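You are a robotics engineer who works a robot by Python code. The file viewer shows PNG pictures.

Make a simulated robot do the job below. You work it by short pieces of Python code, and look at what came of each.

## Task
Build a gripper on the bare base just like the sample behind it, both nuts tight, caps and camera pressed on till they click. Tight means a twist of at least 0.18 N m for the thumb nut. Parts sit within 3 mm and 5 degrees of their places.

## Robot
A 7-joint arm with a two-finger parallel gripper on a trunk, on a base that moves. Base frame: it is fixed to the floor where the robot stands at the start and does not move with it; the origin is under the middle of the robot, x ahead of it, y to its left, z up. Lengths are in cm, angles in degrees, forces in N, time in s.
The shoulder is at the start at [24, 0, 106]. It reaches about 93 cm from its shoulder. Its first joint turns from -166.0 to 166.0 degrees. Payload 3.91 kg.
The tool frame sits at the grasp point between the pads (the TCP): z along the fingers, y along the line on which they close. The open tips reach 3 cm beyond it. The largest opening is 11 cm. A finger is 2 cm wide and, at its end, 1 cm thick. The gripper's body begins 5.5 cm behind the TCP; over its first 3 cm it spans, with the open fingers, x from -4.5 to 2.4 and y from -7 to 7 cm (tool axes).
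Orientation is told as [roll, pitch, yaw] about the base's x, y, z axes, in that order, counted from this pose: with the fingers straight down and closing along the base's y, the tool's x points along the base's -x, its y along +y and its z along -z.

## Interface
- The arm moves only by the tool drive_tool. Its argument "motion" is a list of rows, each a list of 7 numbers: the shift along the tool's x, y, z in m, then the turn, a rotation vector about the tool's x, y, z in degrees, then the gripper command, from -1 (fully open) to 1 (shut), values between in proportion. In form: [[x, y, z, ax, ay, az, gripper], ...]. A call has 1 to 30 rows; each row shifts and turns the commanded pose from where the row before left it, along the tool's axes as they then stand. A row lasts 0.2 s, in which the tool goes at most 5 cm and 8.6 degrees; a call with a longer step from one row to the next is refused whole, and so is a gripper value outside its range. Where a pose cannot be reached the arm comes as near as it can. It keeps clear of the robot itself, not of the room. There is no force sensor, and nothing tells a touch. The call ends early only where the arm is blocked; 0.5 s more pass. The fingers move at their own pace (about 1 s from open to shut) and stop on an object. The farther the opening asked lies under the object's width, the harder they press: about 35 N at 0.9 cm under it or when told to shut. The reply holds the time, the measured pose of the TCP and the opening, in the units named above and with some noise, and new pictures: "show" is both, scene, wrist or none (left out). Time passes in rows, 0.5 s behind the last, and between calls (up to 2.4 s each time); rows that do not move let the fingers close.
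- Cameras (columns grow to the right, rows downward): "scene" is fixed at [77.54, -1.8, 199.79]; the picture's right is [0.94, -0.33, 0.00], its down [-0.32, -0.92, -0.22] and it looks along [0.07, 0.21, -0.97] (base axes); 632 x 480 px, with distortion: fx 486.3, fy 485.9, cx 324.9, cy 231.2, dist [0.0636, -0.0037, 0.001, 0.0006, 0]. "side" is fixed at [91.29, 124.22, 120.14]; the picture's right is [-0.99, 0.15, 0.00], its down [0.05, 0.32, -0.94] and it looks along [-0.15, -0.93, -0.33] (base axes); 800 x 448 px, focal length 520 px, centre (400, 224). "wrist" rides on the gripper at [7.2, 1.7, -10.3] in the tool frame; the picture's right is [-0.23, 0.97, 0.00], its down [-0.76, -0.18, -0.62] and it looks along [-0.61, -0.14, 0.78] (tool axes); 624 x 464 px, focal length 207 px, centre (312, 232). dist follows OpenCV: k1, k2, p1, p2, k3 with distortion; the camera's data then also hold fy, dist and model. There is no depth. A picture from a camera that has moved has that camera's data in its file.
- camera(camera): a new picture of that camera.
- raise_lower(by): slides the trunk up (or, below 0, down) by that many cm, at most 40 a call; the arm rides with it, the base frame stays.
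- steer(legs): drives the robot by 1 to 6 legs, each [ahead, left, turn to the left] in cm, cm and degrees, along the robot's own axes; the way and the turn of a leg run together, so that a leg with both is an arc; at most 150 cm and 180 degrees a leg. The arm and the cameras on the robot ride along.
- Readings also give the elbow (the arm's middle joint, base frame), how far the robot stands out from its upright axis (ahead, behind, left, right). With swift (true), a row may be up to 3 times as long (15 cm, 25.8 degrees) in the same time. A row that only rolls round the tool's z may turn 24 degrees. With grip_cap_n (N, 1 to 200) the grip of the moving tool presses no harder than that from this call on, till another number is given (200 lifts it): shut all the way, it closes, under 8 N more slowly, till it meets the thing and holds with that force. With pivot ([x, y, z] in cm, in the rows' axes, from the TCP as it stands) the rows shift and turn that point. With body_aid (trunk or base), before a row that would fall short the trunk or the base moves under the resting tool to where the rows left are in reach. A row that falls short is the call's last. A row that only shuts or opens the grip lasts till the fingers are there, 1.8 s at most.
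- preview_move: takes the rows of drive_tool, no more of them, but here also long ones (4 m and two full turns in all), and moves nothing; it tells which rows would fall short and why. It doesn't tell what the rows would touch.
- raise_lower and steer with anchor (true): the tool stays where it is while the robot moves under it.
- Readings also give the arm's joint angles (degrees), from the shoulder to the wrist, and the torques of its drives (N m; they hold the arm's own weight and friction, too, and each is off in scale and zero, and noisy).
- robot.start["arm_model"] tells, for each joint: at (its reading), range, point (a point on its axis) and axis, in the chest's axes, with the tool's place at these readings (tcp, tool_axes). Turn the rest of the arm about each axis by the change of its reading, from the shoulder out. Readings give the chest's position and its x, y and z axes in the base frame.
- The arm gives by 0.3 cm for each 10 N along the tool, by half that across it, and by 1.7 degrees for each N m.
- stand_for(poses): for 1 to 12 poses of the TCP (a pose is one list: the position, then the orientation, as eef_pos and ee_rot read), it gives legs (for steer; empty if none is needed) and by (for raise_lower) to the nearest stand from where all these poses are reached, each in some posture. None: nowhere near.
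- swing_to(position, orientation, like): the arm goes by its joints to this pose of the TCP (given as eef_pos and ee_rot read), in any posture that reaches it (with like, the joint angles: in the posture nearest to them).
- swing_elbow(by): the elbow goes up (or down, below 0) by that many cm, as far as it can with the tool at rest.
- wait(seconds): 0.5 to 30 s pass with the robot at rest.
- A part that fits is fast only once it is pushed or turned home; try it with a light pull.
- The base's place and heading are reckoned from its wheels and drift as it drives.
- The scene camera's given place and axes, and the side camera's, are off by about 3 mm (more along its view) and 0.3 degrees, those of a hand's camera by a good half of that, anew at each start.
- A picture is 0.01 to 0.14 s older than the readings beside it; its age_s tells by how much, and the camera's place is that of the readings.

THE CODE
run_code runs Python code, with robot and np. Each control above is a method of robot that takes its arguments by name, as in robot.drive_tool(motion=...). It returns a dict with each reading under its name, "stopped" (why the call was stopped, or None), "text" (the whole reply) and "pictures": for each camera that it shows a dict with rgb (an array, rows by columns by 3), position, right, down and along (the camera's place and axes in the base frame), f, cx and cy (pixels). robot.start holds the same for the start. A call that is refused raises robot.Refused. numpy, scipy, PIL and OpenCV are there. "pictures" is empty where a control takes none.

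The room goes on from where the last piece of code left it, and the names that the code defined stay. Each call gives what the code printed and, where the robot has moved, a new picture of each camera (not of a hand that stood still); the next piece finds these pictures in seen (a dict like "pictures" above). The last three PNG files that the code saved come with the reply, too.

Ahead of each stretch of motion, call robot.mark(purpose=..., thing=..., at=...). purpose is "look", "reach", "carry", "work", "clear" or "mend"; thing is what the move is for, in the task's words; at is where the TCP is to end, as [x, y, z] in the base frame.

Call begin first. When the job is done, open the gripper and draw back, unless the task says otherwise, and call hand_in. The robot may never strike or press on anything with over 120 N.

Request:
begin()

```text
The code runs in /workdir/runs/start0.
time: 0.0
eef_pos: [53.02, -0.75, 118.09]
ee_rot: [0.0, 0.0, -0.1]
finger_gap: 11.02
joint angles: [-66.0, 112.8, 46.1, 116.9, 46.3, 113.3, 110.5]
joint torques: [-0.33, 12.03, -5.71, -5.6, 0.02, 0.0, -0.02]
elbow: [39.51, 28.37, 122.1]
trunk travel left (down, up): [-57.5, 10.7]
robot x, y, heading: [-0.08, 0.04, -0.1]
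stands out: [57.7, 34.0, 35.0, 34.0]
chest position: [14.01, 0.02, 106.05]
chest axes: [[1.0, 0.0, 0.0], [0.0, 1.0, 0.0], [0.0, 0.0, 1.0]]
at 0 s; pictures: scene, wrist, side
```

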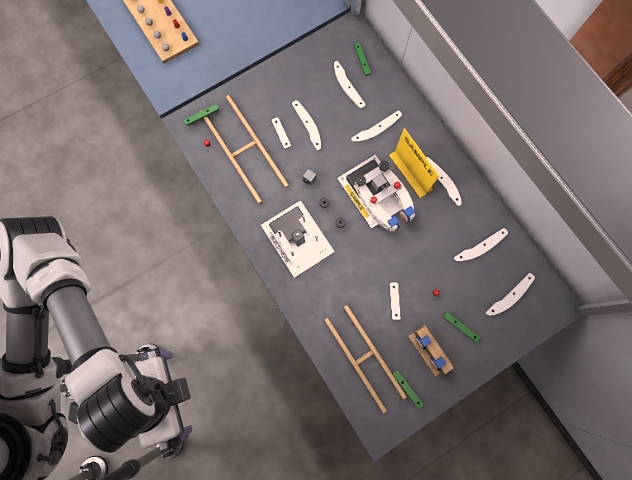

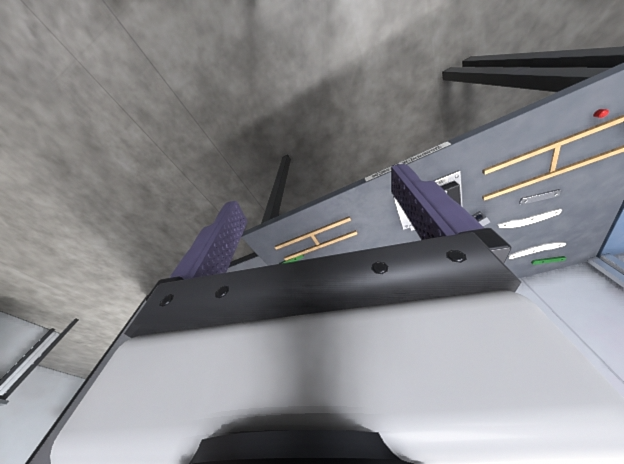

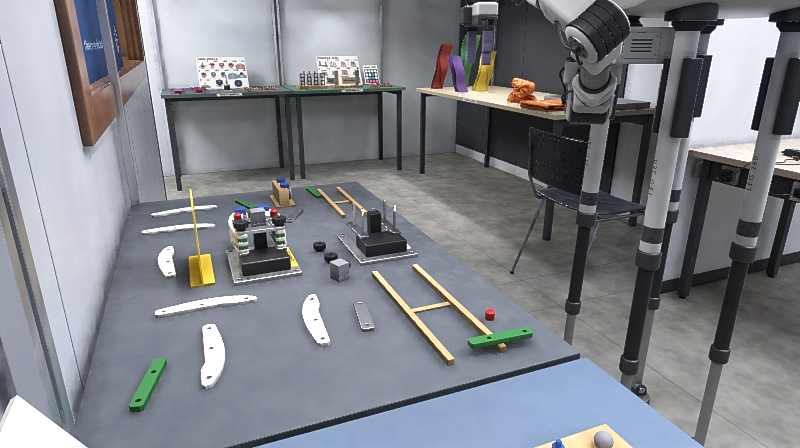

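```python
import numpy as np, cv2, os
from PIL import Image
print(robot.start.keys())
for k,v in robot.start.items():
    if k!='pictures': print(k, v)
for k,p in robot.start['pictures'].items():
    print(k,{a:(b if a!='rgb' else b.shape) for a,b in p.items()})
def crop(img,box,s,name):
    x0,y0,x1,y1=box
    im=Image.fromarray(img[y0:y1,x0:x1]).resize((int((x1-x0)*s),int((y1-y0)*s)),Image.BICUBIC)
    im.save(name)
S=robot.start['pictures']
crop(S['scene']['rgb'],(240,110,460,290),5,'a.png')
crop(S['side']['rgb'],(200,170,440,300),5,'b.png')
crop(S['scene']['rgb'],(150,0,600,480),2.5,'c.png')
print(os.getcwd())
```

```text
dict_keys(['stopped', 'text', 'time', 'eef_pos', 'ee_rot', 'finger_gap', 'joint angles', 'joint torques', 'elbow', 'trunk travel left (down, up)', 'robot x, y, heading', 'stands out', 'chest position', 'chest axes', 'pictures', 'arm_model'])
stopped None
text time: 0.0
eef_pos: [53.02, -0.75, 118.09]
ee_rot: [0.0, 0.0, -0.1]
finger_gap: 11.02
joint angles: [-66.0, 112.8, 46.1, 116.9, 46.3, 113.3, 110.5]
joint torques: [-0.33, 12.03, -5.71, -5.6, 0.02, 0.0, -0.02]
elbow: [39.51, 28.37, 122.1]
trunk travel left (down, up): [-57.5, 10.7]
robot x, y, heading: [-0.08, 0.04, -0.1]
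stands out: [57.7, 34.0, 35.0, 34.0]
chest position: [14.01, 0.02, 106.05]
chest axes: [[1.0, 0.0, 0.0], [0.0, 1.0, 0.0], [0.0, 0.0, 1.0]]
time 0.0
eef_pos [53.02, -0.75, 118.09]
ee_rot [0.0, 0.0, -0.1]
finger_gap 11.02
joint angles [-66.0, 112.8, 46.1, 116.9, 46.3, 113.3, 110.5]
joint torques [-0.33, 12.03, -5.71, -5.6, 0.02, 0.0, -0.02]
elbow [39.51, 28.37, 122.1]
trunk travel left (down, up) [-57.5, 10.7]
robot x, y, heading [-0.08, 0.04, -0.1]
stands out [57.7, 34.0, 35.0, 34.0]
chest position [14.01, 0.02, 106.05]
chest axes [[1.0, 0.0, 0.0], [0.0, 1.0, 0.0], [0.0, 0.0, 1.0]]
arm_model {'at': [-66.04, 112.8, 46.09, 116.86, 46.31, 113.29, 110.46], 'range': [[-164.0, 164.0], [-66.0, 124.0], [-147.0, 147.0], [2.0, 147.0], [-164.0, 164.0], [-115.0, 115.0], [-172.0, 172.0]], 'point': [[10.0, 0.0, 10.0], [10.0, 0.0, 0.0], [14.04, 9.1, 4.19], [25.41, 28.43, 16.21], [31.16, 20.31, 23.0], [39.02, -0.76, 32.67], [39.02, -0.76, 25.67]], 'axis': [[0.0, 0.0, -1.0], [0.9138, -0.4061, 0.0], [0.3743, 0.8424, 0.3875], [0.7471, -0.0264, -0.6642], [0.3209, -0.8607, 0.3953], [0.937, 0.3494, 0.0001], [0.0, 0.0001, -1.0]], 'slides': [False, False, False, False, False, False, False], 'tcp': [39.02, -0.76, 12.17], 'tool_axes': [[-1.0, 0.0001, 0.0], [0.0001, 1.0, 0.0001], [0.0, 0.0001, -1.0]]}
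scene {'position': array([ 77.54,  -1.8 , 199.79]), 'right': array([ 0.9441, -0.3298,  0.    ]), 'down': array([-0.3214, -0.9202, -0.2236]), 'along': array([ 0.0737,  0.2111, -0.9747]), 'f': 486.3, 'cx': 324.9, 'cy': 231.2, 'fy': 485.9, 'dist': array([ 0.0636, -0.0037,  0.001 ,  0.0006,  0.    ]), 'model': 'radial', 'age_s': 0.096, 'rgb': (480, 632, 3)}
wrist {'position': array([ 45.91,   0.82, 128.33]), 'right': array([2.272e-01, 9.738e-01, 5.000e-04]), 'down': array([ 0.7614, -0.178 ,  0.6234]), 'along': array([ 0.6072, -0.1412, -0.7819]), 'f': 207.1, 'cx': 312.0, 'cy': 232.0, 'age_s': 0.097, 'rgb': (464, 624, 3)}
side {'position': array([ 91.29, 124.22, 120.14]), 'right': array([-0.988 ,  0.1542,  0.    ]), 'down': array([ 0.0505,  0.3238, -0.9448]), 'along': array([-0.1456, -0.9335, -0.3277]), 'f': 520.1, 'cx': 400.0, 'cy': 224.0, 'age_s': 0.093, 'rgb': (448, 800, 3)}
/workdir/runs/start0
at 0 s; pictures: a.png, b.png, c.png
```

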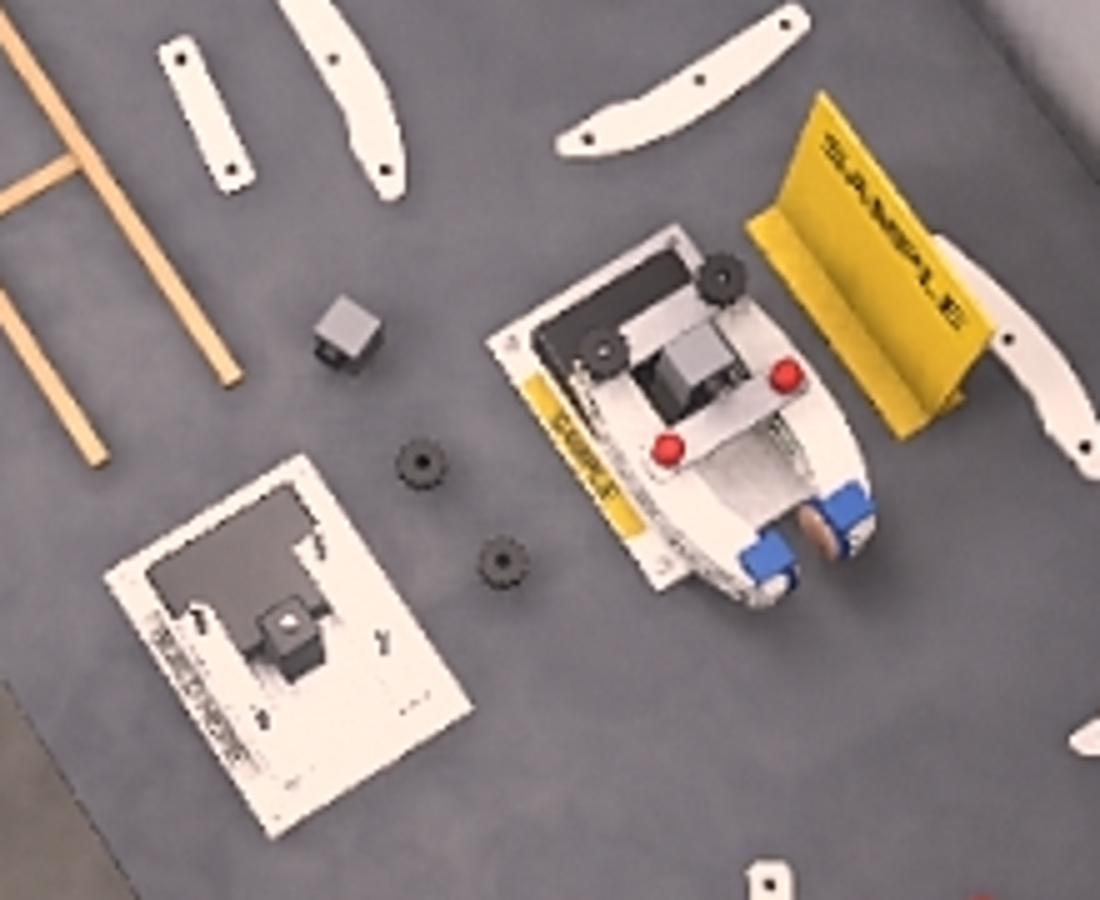

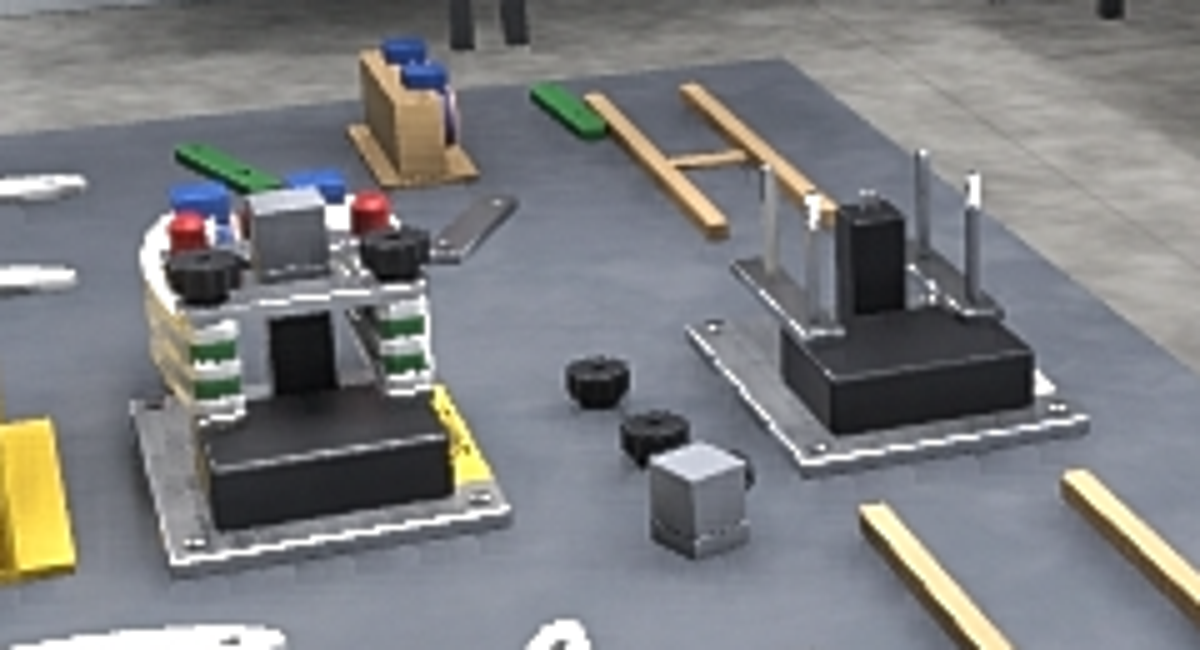

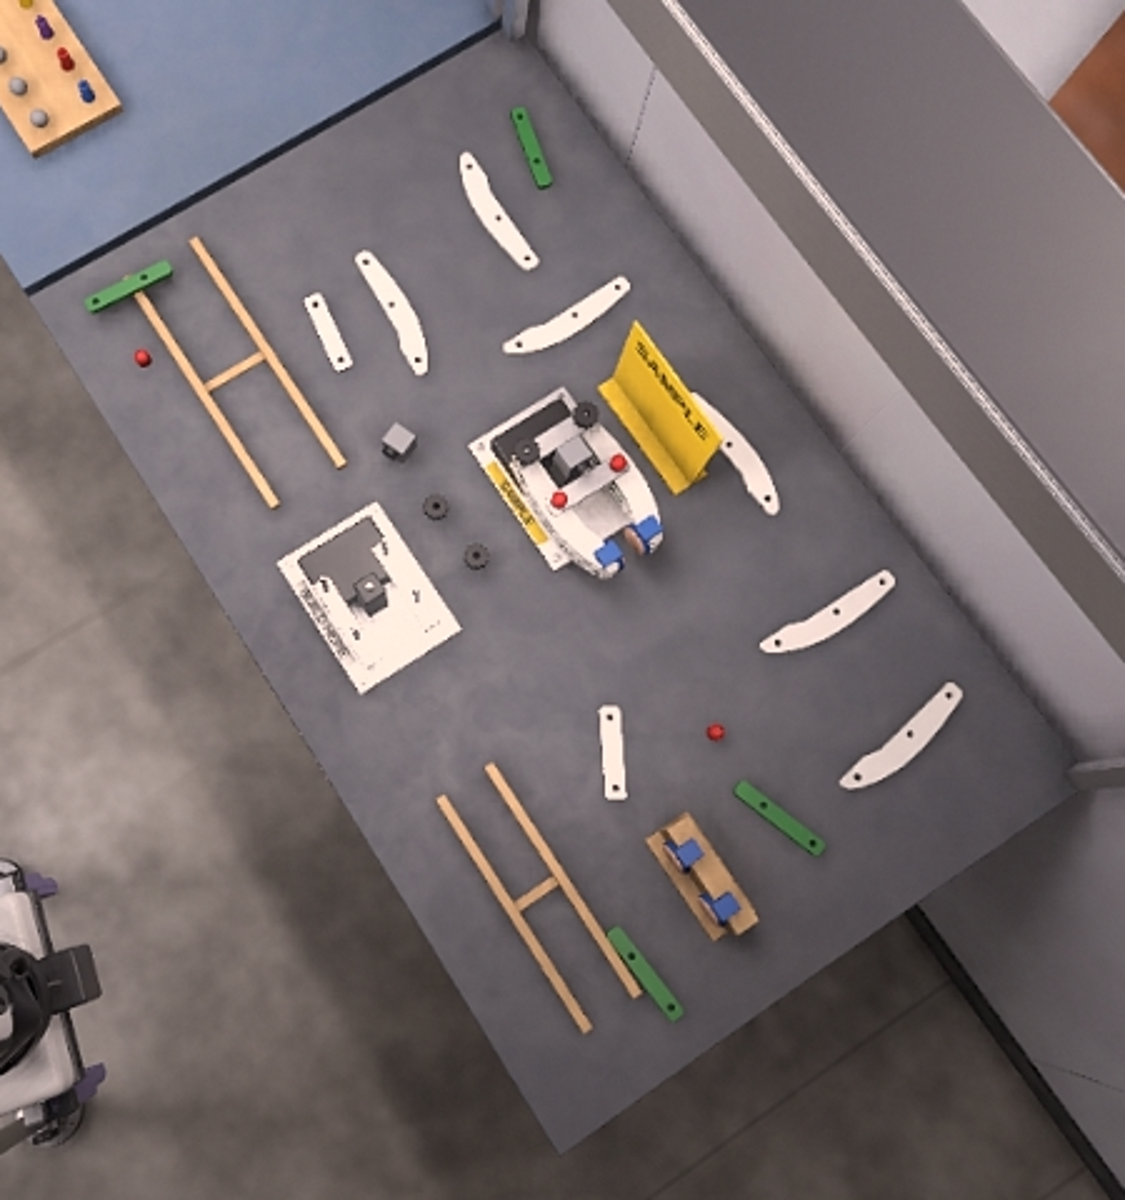

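```python
def grab(cam,n=8):
    ims=[]
    for i in range(n):
        r=robot.camera(camera=cam)
        p=r['pictures'][cam]
        ims.append(p['rgb'].astype(np.float32))
    p=dict(p); p['rgb']=np.clip(np.mean(ims,0)+0.5,0,255).astype(np.uint8); p['fl']=np.mean(ims,0); p['std']=np.std(ims,0).mean()
    p['r']={k:v for k,v in r.items() if k!='pictures'}
    return p
SC=grab('scene',12); SD=grab('side',12)
print(SC['std'],SD['std'],SC['r']['time'],SD['r']['time'])
def crop(img,box,s,name,gamma=1.0):
    x0,y0,x1,y1=[int(v) for v in box]
    x0=max(x0,0);y0=max(y0,0);x1=min(x1,img.shape[1]);y1=min(y1,img.shape[0])
    a=img[y0:y1,x0:x1]
    if gamma!=1: a=(255*(a/255.)**gamma).astype(np.uint8)
    im=Image.fromarray(a).resize((int((x1-x0)*s),int((y1-y0)*s)),Image.LANCZOS)
    im.save(name)
crop(SC['rgb'],(325,140,435,240),10,'a.png')
crop(SD['rgb'],(215,195,315,290),11,'b.png')
crop(SD['rgb'],(325,185,425,270),11,'c.png')
```

```text
Traceback (most recent call last):
  File "code2", line 12, in <module>
    print(SC['std'],SD['std'],SC['r']['time'],SD['r']['time'])
                              ~~~~~~~^^^^^^^^
KeyError: 'time'
at 0 s; pictures: none, as the robot has not moved
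```

```python
print(SC['std'],SD['std'],SC['r'])
def crop(img,box,s,name,gamma=1.0):
    x0,y0,x1,y1=[int(v) for v in box]
    x0=max(x0,0);y0=max(y0,0);x1=min(x1,img.shape[1]);y1=min(y1,img.shape[0])
    a=img[y0:y1,x0:x1]
    if gamma!=1: a=(255*(a/255.)**gamma).astype(np.uint8)
    im=Image.fromarray(a).resize((int((x1-x0)*s),int((y1-y0)*s)),Image.LANCZOS)
    im.save(name)
crop(SC['rgb'],(325,140,435,240),10,'a.png')
crop(SD['rgb'],(215,195,315,290),11,'b.png')
crop(SD['rgb'],(325,185,425,270),11,'c.png')
```

```text
0.7139809 0.72307956 {'stopped': None, 'text': 'taken', 'taken': ''}
at 0 s; pictures: a.png, b.png, c.png
```

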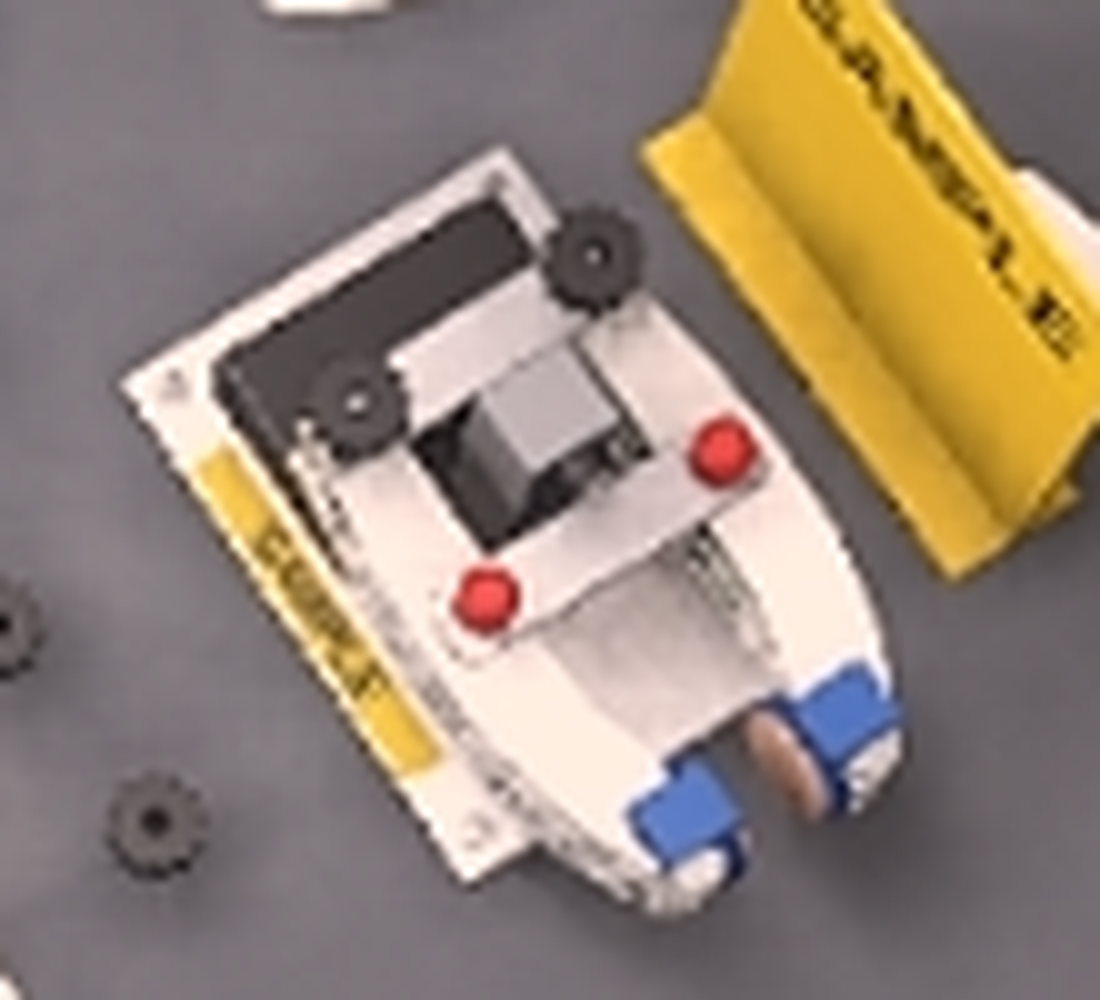

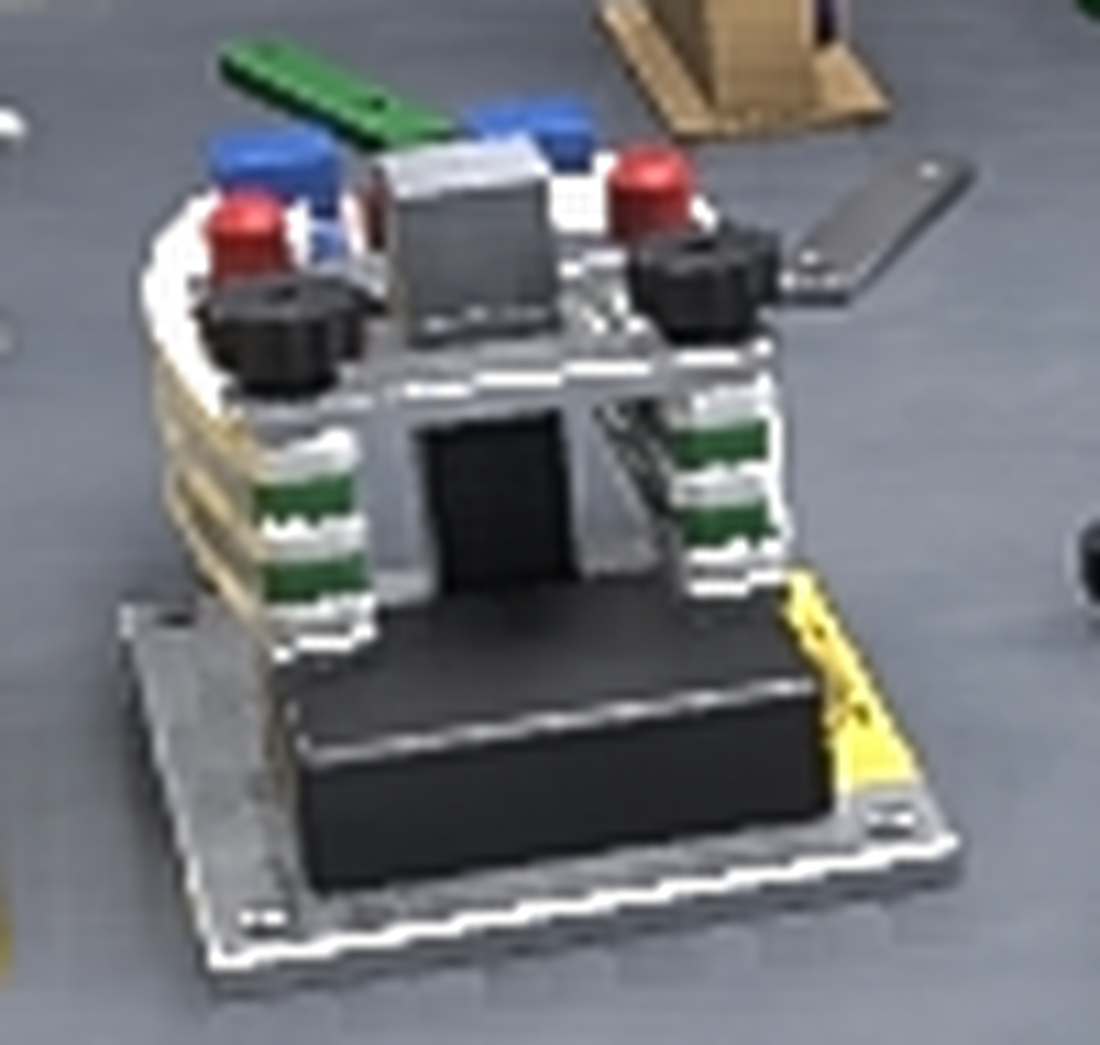

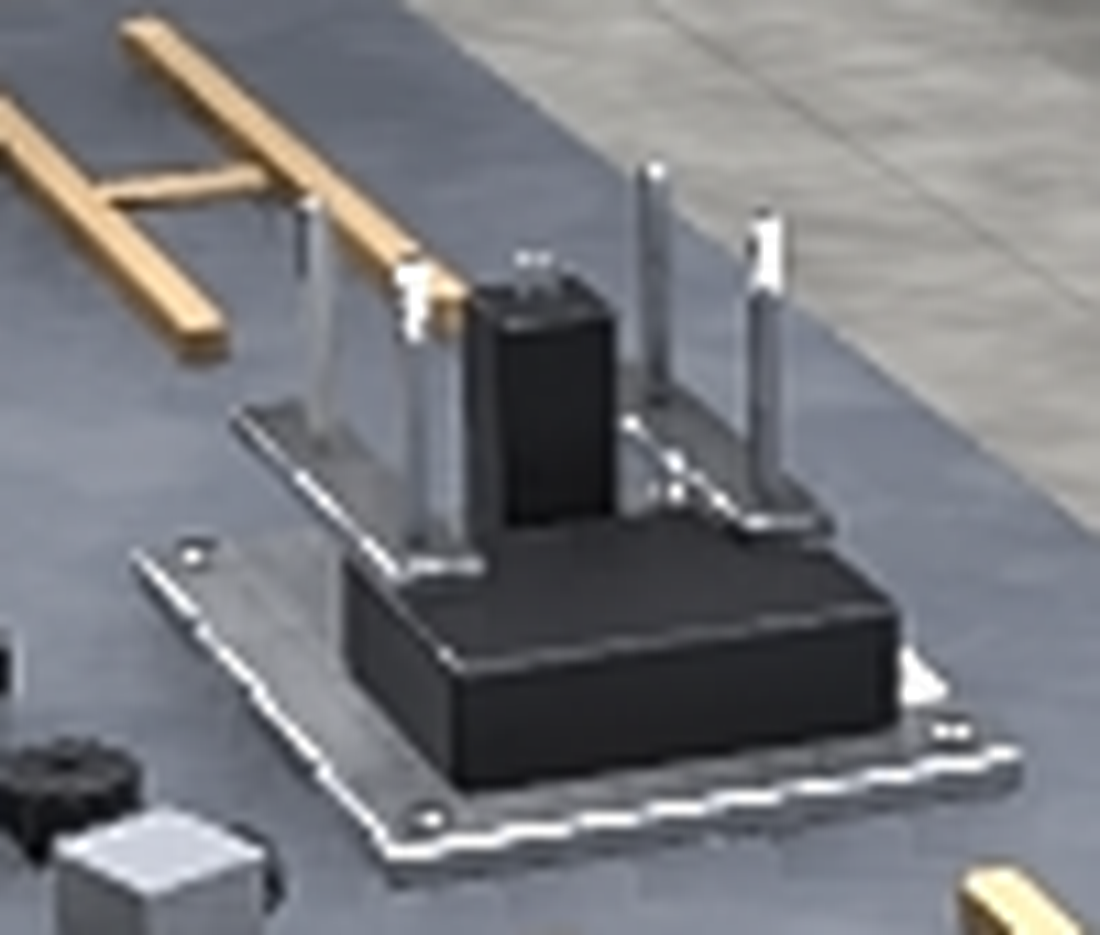

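```python
from scipy.spatial.transform import Rotation as Rot
from scipy.optimize import least_squares
def camK(p):
    K=np.array([[p['f'],0,p['cx']],[0,p.get('fy',p['f']),p['cy']],[0,0,1.]])
    d=np.array(p.get('dist',np.zeros(5)),float)
    return K,d
def camR(p):
    M=np.array([p['right'],p['down'],p['along']],float)
    u,s,vt=np.linalg.svd(M); return u@vt
def ray(p,uv):
    K,d=camK(p)
    n=cv2.undistortPoints(np.array(uv,float).reshape(-1,1,2),K,d).reshape(-1,2)
    v=np.c_[n,np.ones(len(n))]@camR(p)
    return v/np.linalg.norm(v,axis=1,keepdims=True)
def proj(p,X):
    X=np.array(X,float).reshape(-1,3)
    c=(X-np.array(p['position']))@camR(p).T
    K,d=camK(p)
    x=c[:,0]/c[:,2]; y=c[:,1]/c[:,2]; r2=x*x+y*y
    k=1+d[0]*r2+d[1]*r2**2+d[4]*r2**3
    xd=x*k+2*d[2]*x*y+d[3]*(r2+2*x*x); yd=y*k+d[2]*(r2+2*y*y)+2*d[3]*x*y
    return np.c_[K[0,0]*xd+K[0,2],K[1,1]*yd+K[1,2]]
def onz(p,uv,z):
    v=ray(p,uv); o=np.array(p['position'],float)
    t=(z-o[2])/v[:,2]
    return o+v*t[:,None]
def tri(obs):
    A=np.zeros((3,3));b=np.zeros(3)
    for p,uv in obs:
        v=ray(p,uv)[0];M=np.eye(3)-np.outer(v,v);A+=M;b+=M@np.array(p['position'],float)
    X=np.linalg.solve(A,b)
    return X,[np.round(proj(p,X)[0]-np.array(uv),1) for p,uv in obs]
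np.set_printoptions(precision=2,suppress=True,linewidth=160)
def cp(box,s,x,y): return (box[0]+x/s-0.5,box[1]+y/s-0.5)
bA=(325,140);bB=(215,195);bC=(325,185)
pairs={'samp nut far':(cp(bA,10,593,257),cp(bB,11,288,292)),
'samp nut near':(cp(bA,10,357,403),cp(bB,11,705,243)),
'samp cap far':(cp(bA,10,723,450),cp(bB,11,248,205)),
'samp cap near':(cp(bA,10,487,598),cp(bB,11,652,160)),
'samp plate c1':(cp(bA,10,503,148),cp(bB,11,212,965)),
'samp plate c2':(cp(bA,10,118,385),cp(bB,11,958,842)),
'base plate c1':(cp((240,110),5,303,454),cp(bC,11,388,855)),
'base plate c2':(cp((240,110),5,104,577),cp(bC,11,1020,750)),
'base plate c3':(cp((240,110),5,474,708),cp(bC,11,133,553)),
'peg':(cp((240,110),5,289,622),cp(bC,11,535,260)),
'cap':((207,143),(490,312)),
'tablecorner':((374,461),(357,181.5)),
'tablecorner2':((162,117),(580,356)),
}
for k,(a,b) in pairs.items(): print(k,*tri([(SC,a),(SD,b)]))
```

```text
samp nut far [105.19  32.73  89.96] [array([ 2.7, -1.4]), array([4.1, 0.7])]
samp nut near [98.63 31.1  89.97] [array([ 2.9, -1.2]), array([4.1, 0.5])]
samp cap far [106.5   27.26  89.74] [array([ 3. , -1.5]), array([4.3, 0.8])]
samp cap near [99.89 25.62 89.77] [array([ 2.9, -1.2]), array([3.9, 0.5])]
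samp plate c1 [106.32  39.13  81.  ] [array([ 2.8, -1.4]), array([4.7, 0.6])]
samp plate c2 [94.77 36.22 81.07] [array([ 3.1, -1.1]), array([4.8, 0.3])]
base plate c1 [84.04 33.56 81.02] [array([ 3.1, -0.8]), array([ 4.3, -0. ])]
base plate c2 [72.49 30.65 81.13] [array([ 3. , -0.5]), array([ 3.8, -0.3])]
base plate c3 [87.82 18.31 81.17] [array([ 3. , -0.9]), array([3.6, 0.1])]
peg [80.38 23.74 88.55] [array([ 3.1, -0.7]), array([ 3.7, -0.1])]
cap [65.97 56.01 81.16] [array([ 2.5, -0. ]), array([ 4.1, -0.6])]
tablecorner [ 80.02 -29.49  80.53] [array([ 2.2, -0.6]), array([1.7, 0. ])]
tablecorner2 [56.77 67.42 79.83] [array([2.7, 0.4]), array([ 5.1, -1. ])]
at 0 s; pictures: none, as the robot has not moved
```

```python
TH=np.radians(14.0)
U=np.array([np.cos(TH),np.sin(TH),0]);V=np.array([-np.sin(TH),np.cos(TH),0])
def ortho(p,z,c,hu,hv,res,name=None,grid=5,img=None,gamma=1.0):
    # picture: up = +U, left = +V ; c = (u,v) centre
    us=np.arange(c[0]+hu,c[0]-hu,-res); vs=np.arange(c[1]+hv,c[1]-hv,-res)
    uu,vv=np.meshgrid(us,vs,indexing='ij')
    X=uu[...,None]*U+vv[...,None]*V+np.array([0,0,z])
    q=proj(p,X.reshape(-1,3)).reshape(uu.shape+(2,)).astype(np.float32)
    src=p['rgb'] if img is None else img
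    o=cv2.remap(src,q[...,0],q[...,1],cv2.INTER_CUBIC)
    if gamma!=1: o=(255*(o/255.)**gamma).astype(np.uint8)
    if name:
        d=o.copy()
        if grid:
            for u in np.arange(np.ceil(us[-1]/grid)*grid,us[0],grid):
                y=int(round((us[0]-u)/res)); cv2.line(d,(0,y),(10,y),(255,255,0),1); cv2.putText(d,'%g'%u,(12,y+4),0,0.4,(255,255,0),1)
                for v in np.arange(np.ceil(vs[-1]/grid)*grid,vs[0],grid):
                    x=int(round((vs[0]-v)/res)); cv2.circle(d,(x,y),1,(0,255,255),-1)
            for v in np.arange(np.ceil(vs[-1]/grid)*grid,vs[0],grid):
                x=int(round((vs[0]-v)/res)); cv2.line(d,(x,0),(x,10),(255,255,0),1); cv2.putText(d,'%g'%v,(x-8,22),0,0.4,(255,255,0),1)
        Image.fromarray(d).save(name)
    return o,us,vs
o,us,vs=ortho(SC,80.5,(100,2),36,56,0.08,'a.png')
print(o.shape)
crop(SD['rgb'],(120,170,560,420),3,'b.png')
crop(SC['rgb'],(380,300,490,420),9,'c.png')
```

```text
(900, 1400, 3)
at 0 s; pictures: a.png, b.png, c.png
```

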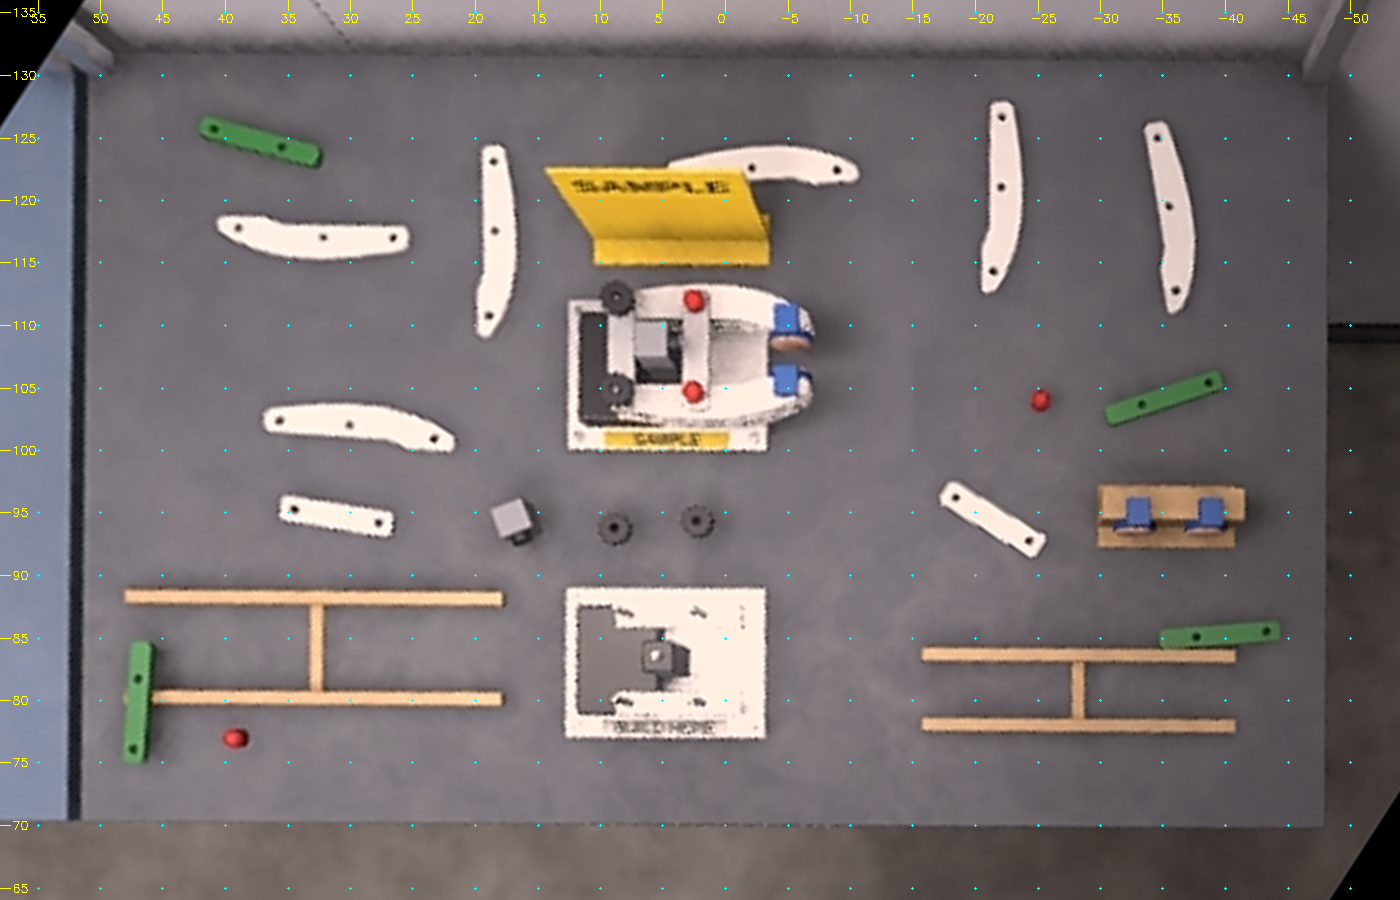

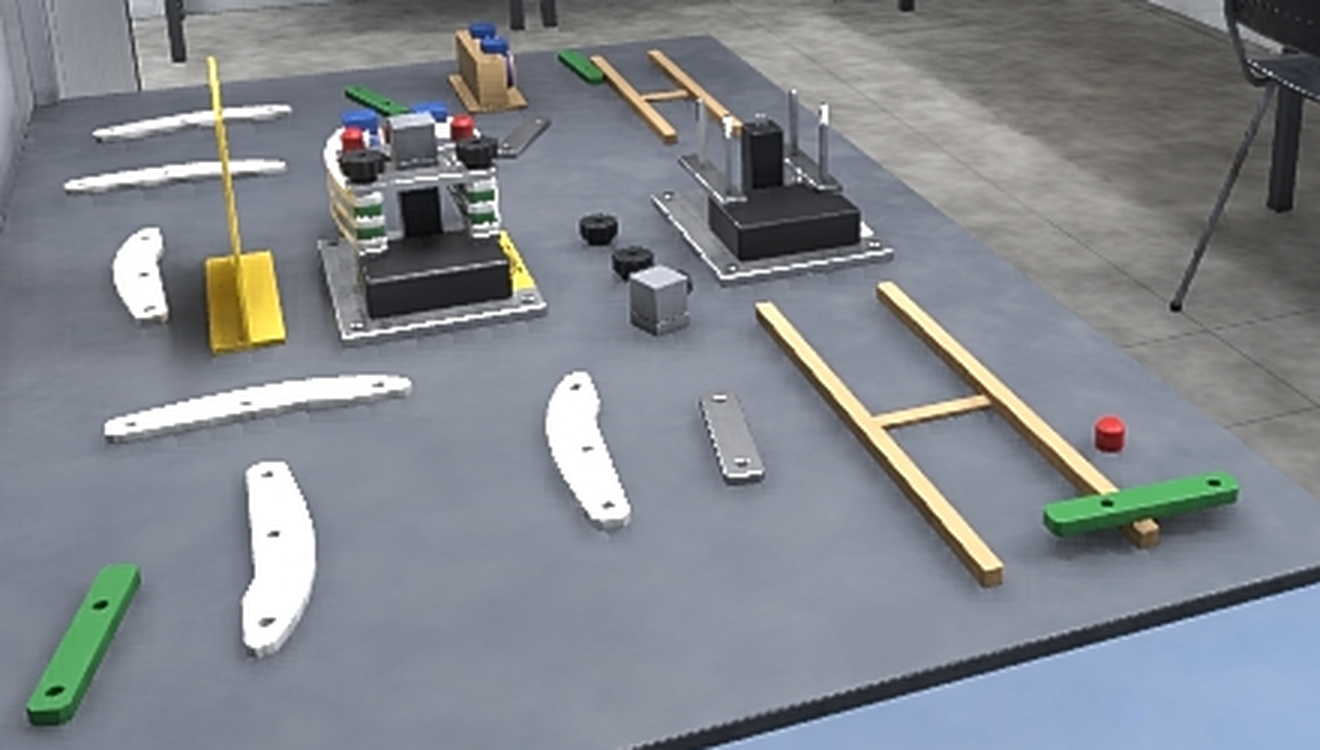

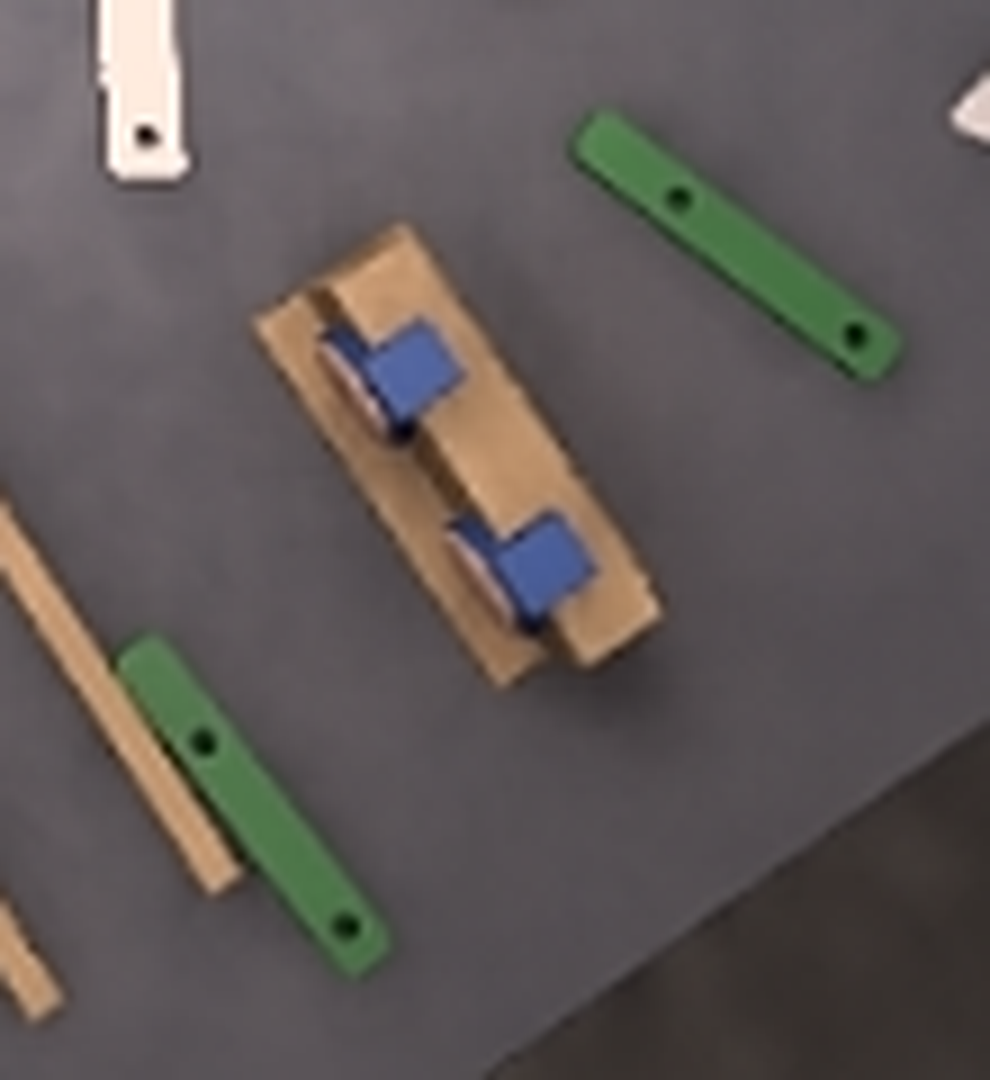

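```python
ps=[robot.camera(camera='wrist')['pictures']['wrist'] for i in range(8)]
np.set_printoptions(precision=4,suppress=True,linewidth=160)
for p in ps: print(p['position'],p['right'],p['down'],p['along'],p['age_s'],p['f'])
im=np.mean([p['rgb'].astype(float) for p in ps],0).astype(np.uint8)
crop(im,(150,140,540,320),3.5,'a.png',0.7)
crop(SD['rgb'],(480,0,800,448),2.5,'b.png')
crop(SC['rgb'],(0,200,260,480),4,'c.png')
print([m for m in dir(robot) if not m.startswith('_')])
```

```text
[ 45.91   0.82 128.33] [0.2272 0.9738 0.0005] [ 0.7614 -0.178   0.6234] [ 0.6072 -0.1412 -0.7819] 0.097 207.1
[ 45.91   0.82 128.33] [0.2272 0.9738 0.0005] [ 0.7614 -0.178   0.6234] [ 0.6072 -0.1412 -0.7819] 0.097 207.1
[ 45.91   0.82 128.33] [0.2272 0.9738 0.0005] [ 0.7614 -0.178   0.6234] [ 0.6072 -0.1412 -0.7819] 0.097 207.1
[ 45.91   0.82 128.33] [0.2272 0.9738 0.0005] [ 0.7614 -0.178   0.6234] [ 0.6072 -0.1412 -0.7819] 0.097 207.1
[ 45.91   0.82 128.33] [0.2272 0.9738 0.0005] [ 0.7614 -0.178   0.6234] [ 0.6072 -0.1412 -0.7819] 0.097 207.1
[ 45.91   0.82 128.33] [0.2272 0.9738 0.0005] [ 0.7614 -0.178   0.6234] [ 0.6072 -0.1412 -0.7819] 0.097 207.1
[ 45.91   0.82 128.33] [0.2272 0.9738 0.0005] [ 0.7614 -0.178   0.6234] [ 0.6072 -0.1412 -0.7819] 0.097 207.1
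[ 45.91   0.82 128.33] [0.2272 0.9738 0.0005] [ 0.7614 -0.178   0.6234] [ 0.6072 -0.1412 -0.7819] 0.097 207.1
['Refused', 'start']
at 0 s; pictures: a.png, b.png, c.png
```

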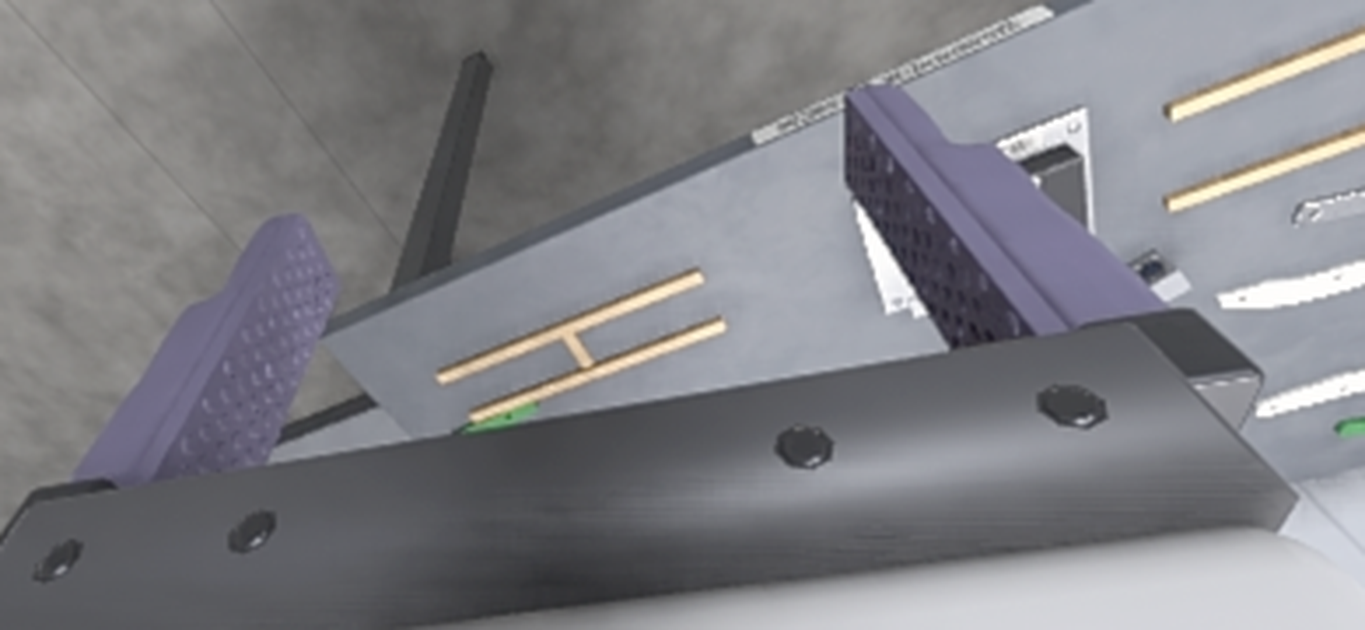

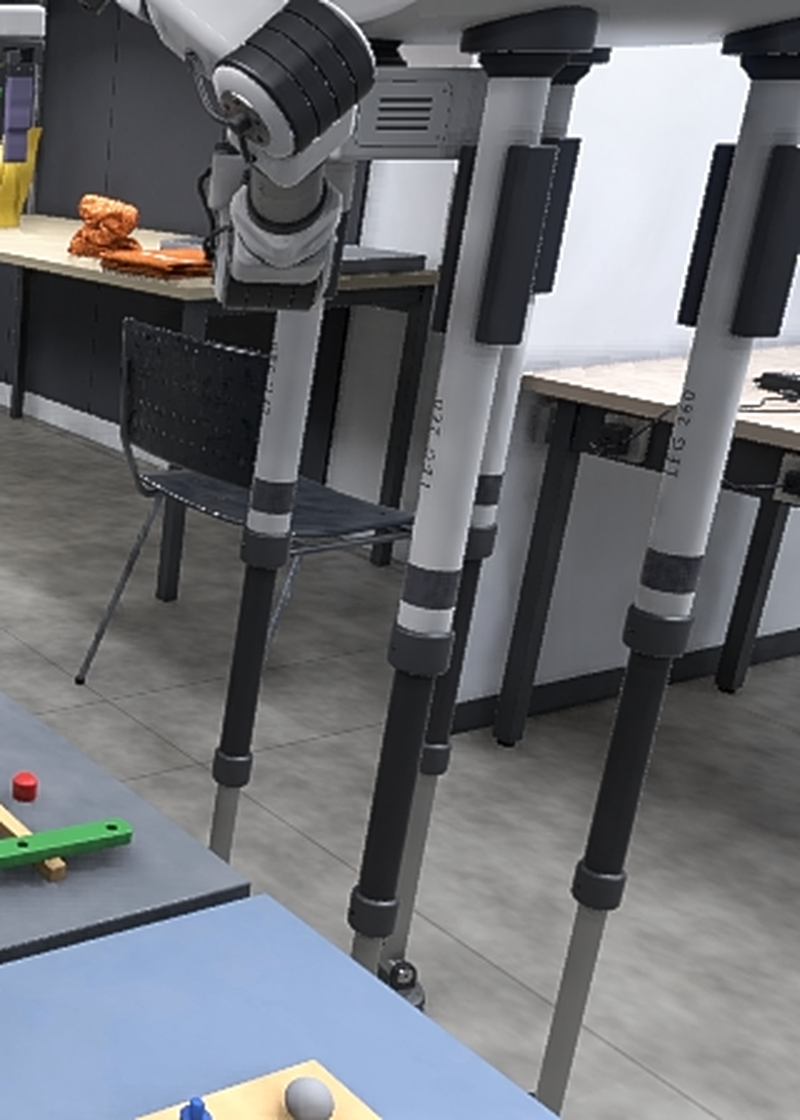

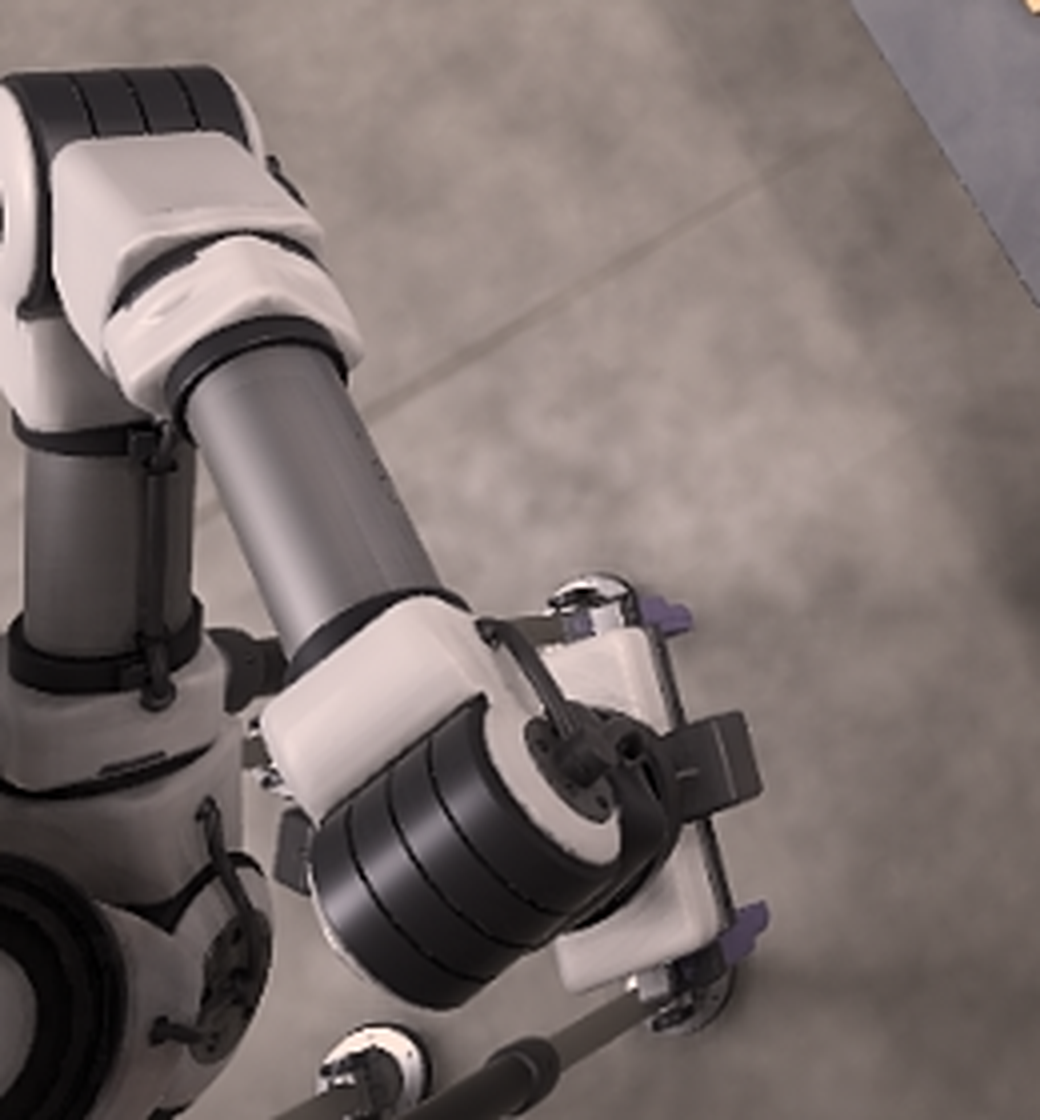

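```python
R0=np.diag([-1.,1,-1])
def rpy2R(e): return Rot.from_euler('xyz',e,degrees=True).as_matrix()@R0
def R2rpy(R): return Rot.from_matrix(R@R0.T).as_euler('xyz',degrees=True)
st=robot.start; W0=ps[0]
Rt=rpy2R(st['ee_rot']); pt=np.array(st['eef_pos'])
CP=Rt.T@(W0['position']-pt); CR=camR(W0)@Rt
print(CP,'\n',CR)
WT=dict(position=np.array([7.2,1.7,-10.3]),right=CR[0],down=CR[1],along=CR[2],f=207.1,cx=312.,cy=232.)
WT['position']=CP
def planeimg(cam,img,O,ex,ey,rx,ry,res):
    xs=np.arange(rx[0],rx[1],res); ys=np.arange(ry[0],ry[1],res)
    xx,yy=np.meshgrid(xs,ys)
    X=np.array(O)+xx[...,None]*np.array(ex)+yy[...,None]*np.array(ey)
    q=proj(cam,X.reshape(-1,3)).reshape(xx.shape+(2,)).astype(np.float32)
    o=cv2.remap(img,q[...,0],q[...,1],cv2.INTER_CUBIC)
    for x in np.arange(np.ceil(rx[0]),rx[1]):
        for y in np.arange(np.ceil(ry[0]),ry[1]):
            cv2.circle(o,(int((x-rx[0])/res),int((y-ry[0])/res)),2 if x or y else 5,(255,255,0),-1)
    return o
g=(255*(im/255.)**0.6).astype(np.uint8)
a=planeimg(WT,g,(0,-5.5,0),(1,0,0),(0,0,1),(-3,3),(-4,4.5),0.0125)
b=planeimg(WT,g,(0,5.5,0),(1,0,0),(0,0,1),(-3,3),(-4,4.5),0.0125)
c=planeimg(WT,g,(1,5.5,0),(0,1,0),(0,0,1),(-2,4),(-4,4.5),0.0125)
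Image.fromarray(np.hstack([a,b,c])).save('a.png')
AM=st['arm_model']
def fk(q,chest=np.zeros(3),Rc=np.eye(3),full=False):
    T=np.eye(4); pts=[]
    for i in range(7):
        ax=np.array(AM['axis'][i],float); ax/=np.linalg.norm(ax); p=np.array(AM['point'][i],float)
        pts.append((T@np.r_[p,1])[:3])
        R=Rot.from_rotvec(ax*np.radians(q[i]-AM['at'][i])).as_matrix()
        M=np.eye(4);M[:3,:3]=R;M[:3,3]=p-R@p
        T=T@M
    p=(T@np.r_[AM['tcp'],1])[:3]; R=T[:3,:3]@np.array(AM['tool_axes']).T
    if full: return chest+Rc@p,Rc@R,[chest+Rc@x for x in pts]
    return chest+Rc@p,Rc@R
print(fk(st['joint angles'],np.array(st['chest position'])))
print(fk([0,0,0,0,0,0,0],full=True))
```

```text
[  7.1127   1.5576 -10.24  ] 
 [[-0.2255  0.9742 -0.0005]
 [-0.7617 -0.1766 -0.6234]
 [-0.6074 -0.1402  0.7819]]
(array([ 53.0135,  -0.7611, 118.2007]), array([[-1.    ,  0.002 , -0.0003],
       [ 0.002 ,  1.    ,  0.0008],
       [ 0.0003,  0.0008, -1.    ]]))
(array([ 10.0093,   0.0101, -92.4977]), array([[-1.    ,  0.0001, -0.    ],
       [ 0.0001,  1.    ,  0.0002],
       [ 0.    ,  0.0002, -1.    ]]), [array([10.,  0., 10.]), array([10.,  0.,  0.]), array([ 10.0043,   0.0038, -10.8022]), array([ 13.532 ,   0.0049, -36.0007]), array([ 10.0047,   0.0061, -47.5184]), array([ 10.0108,   0.0064, -71.9977]), array([ 10.0099,   0.0083, -78.9977])])
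at 0 s; pictures: a.png
```

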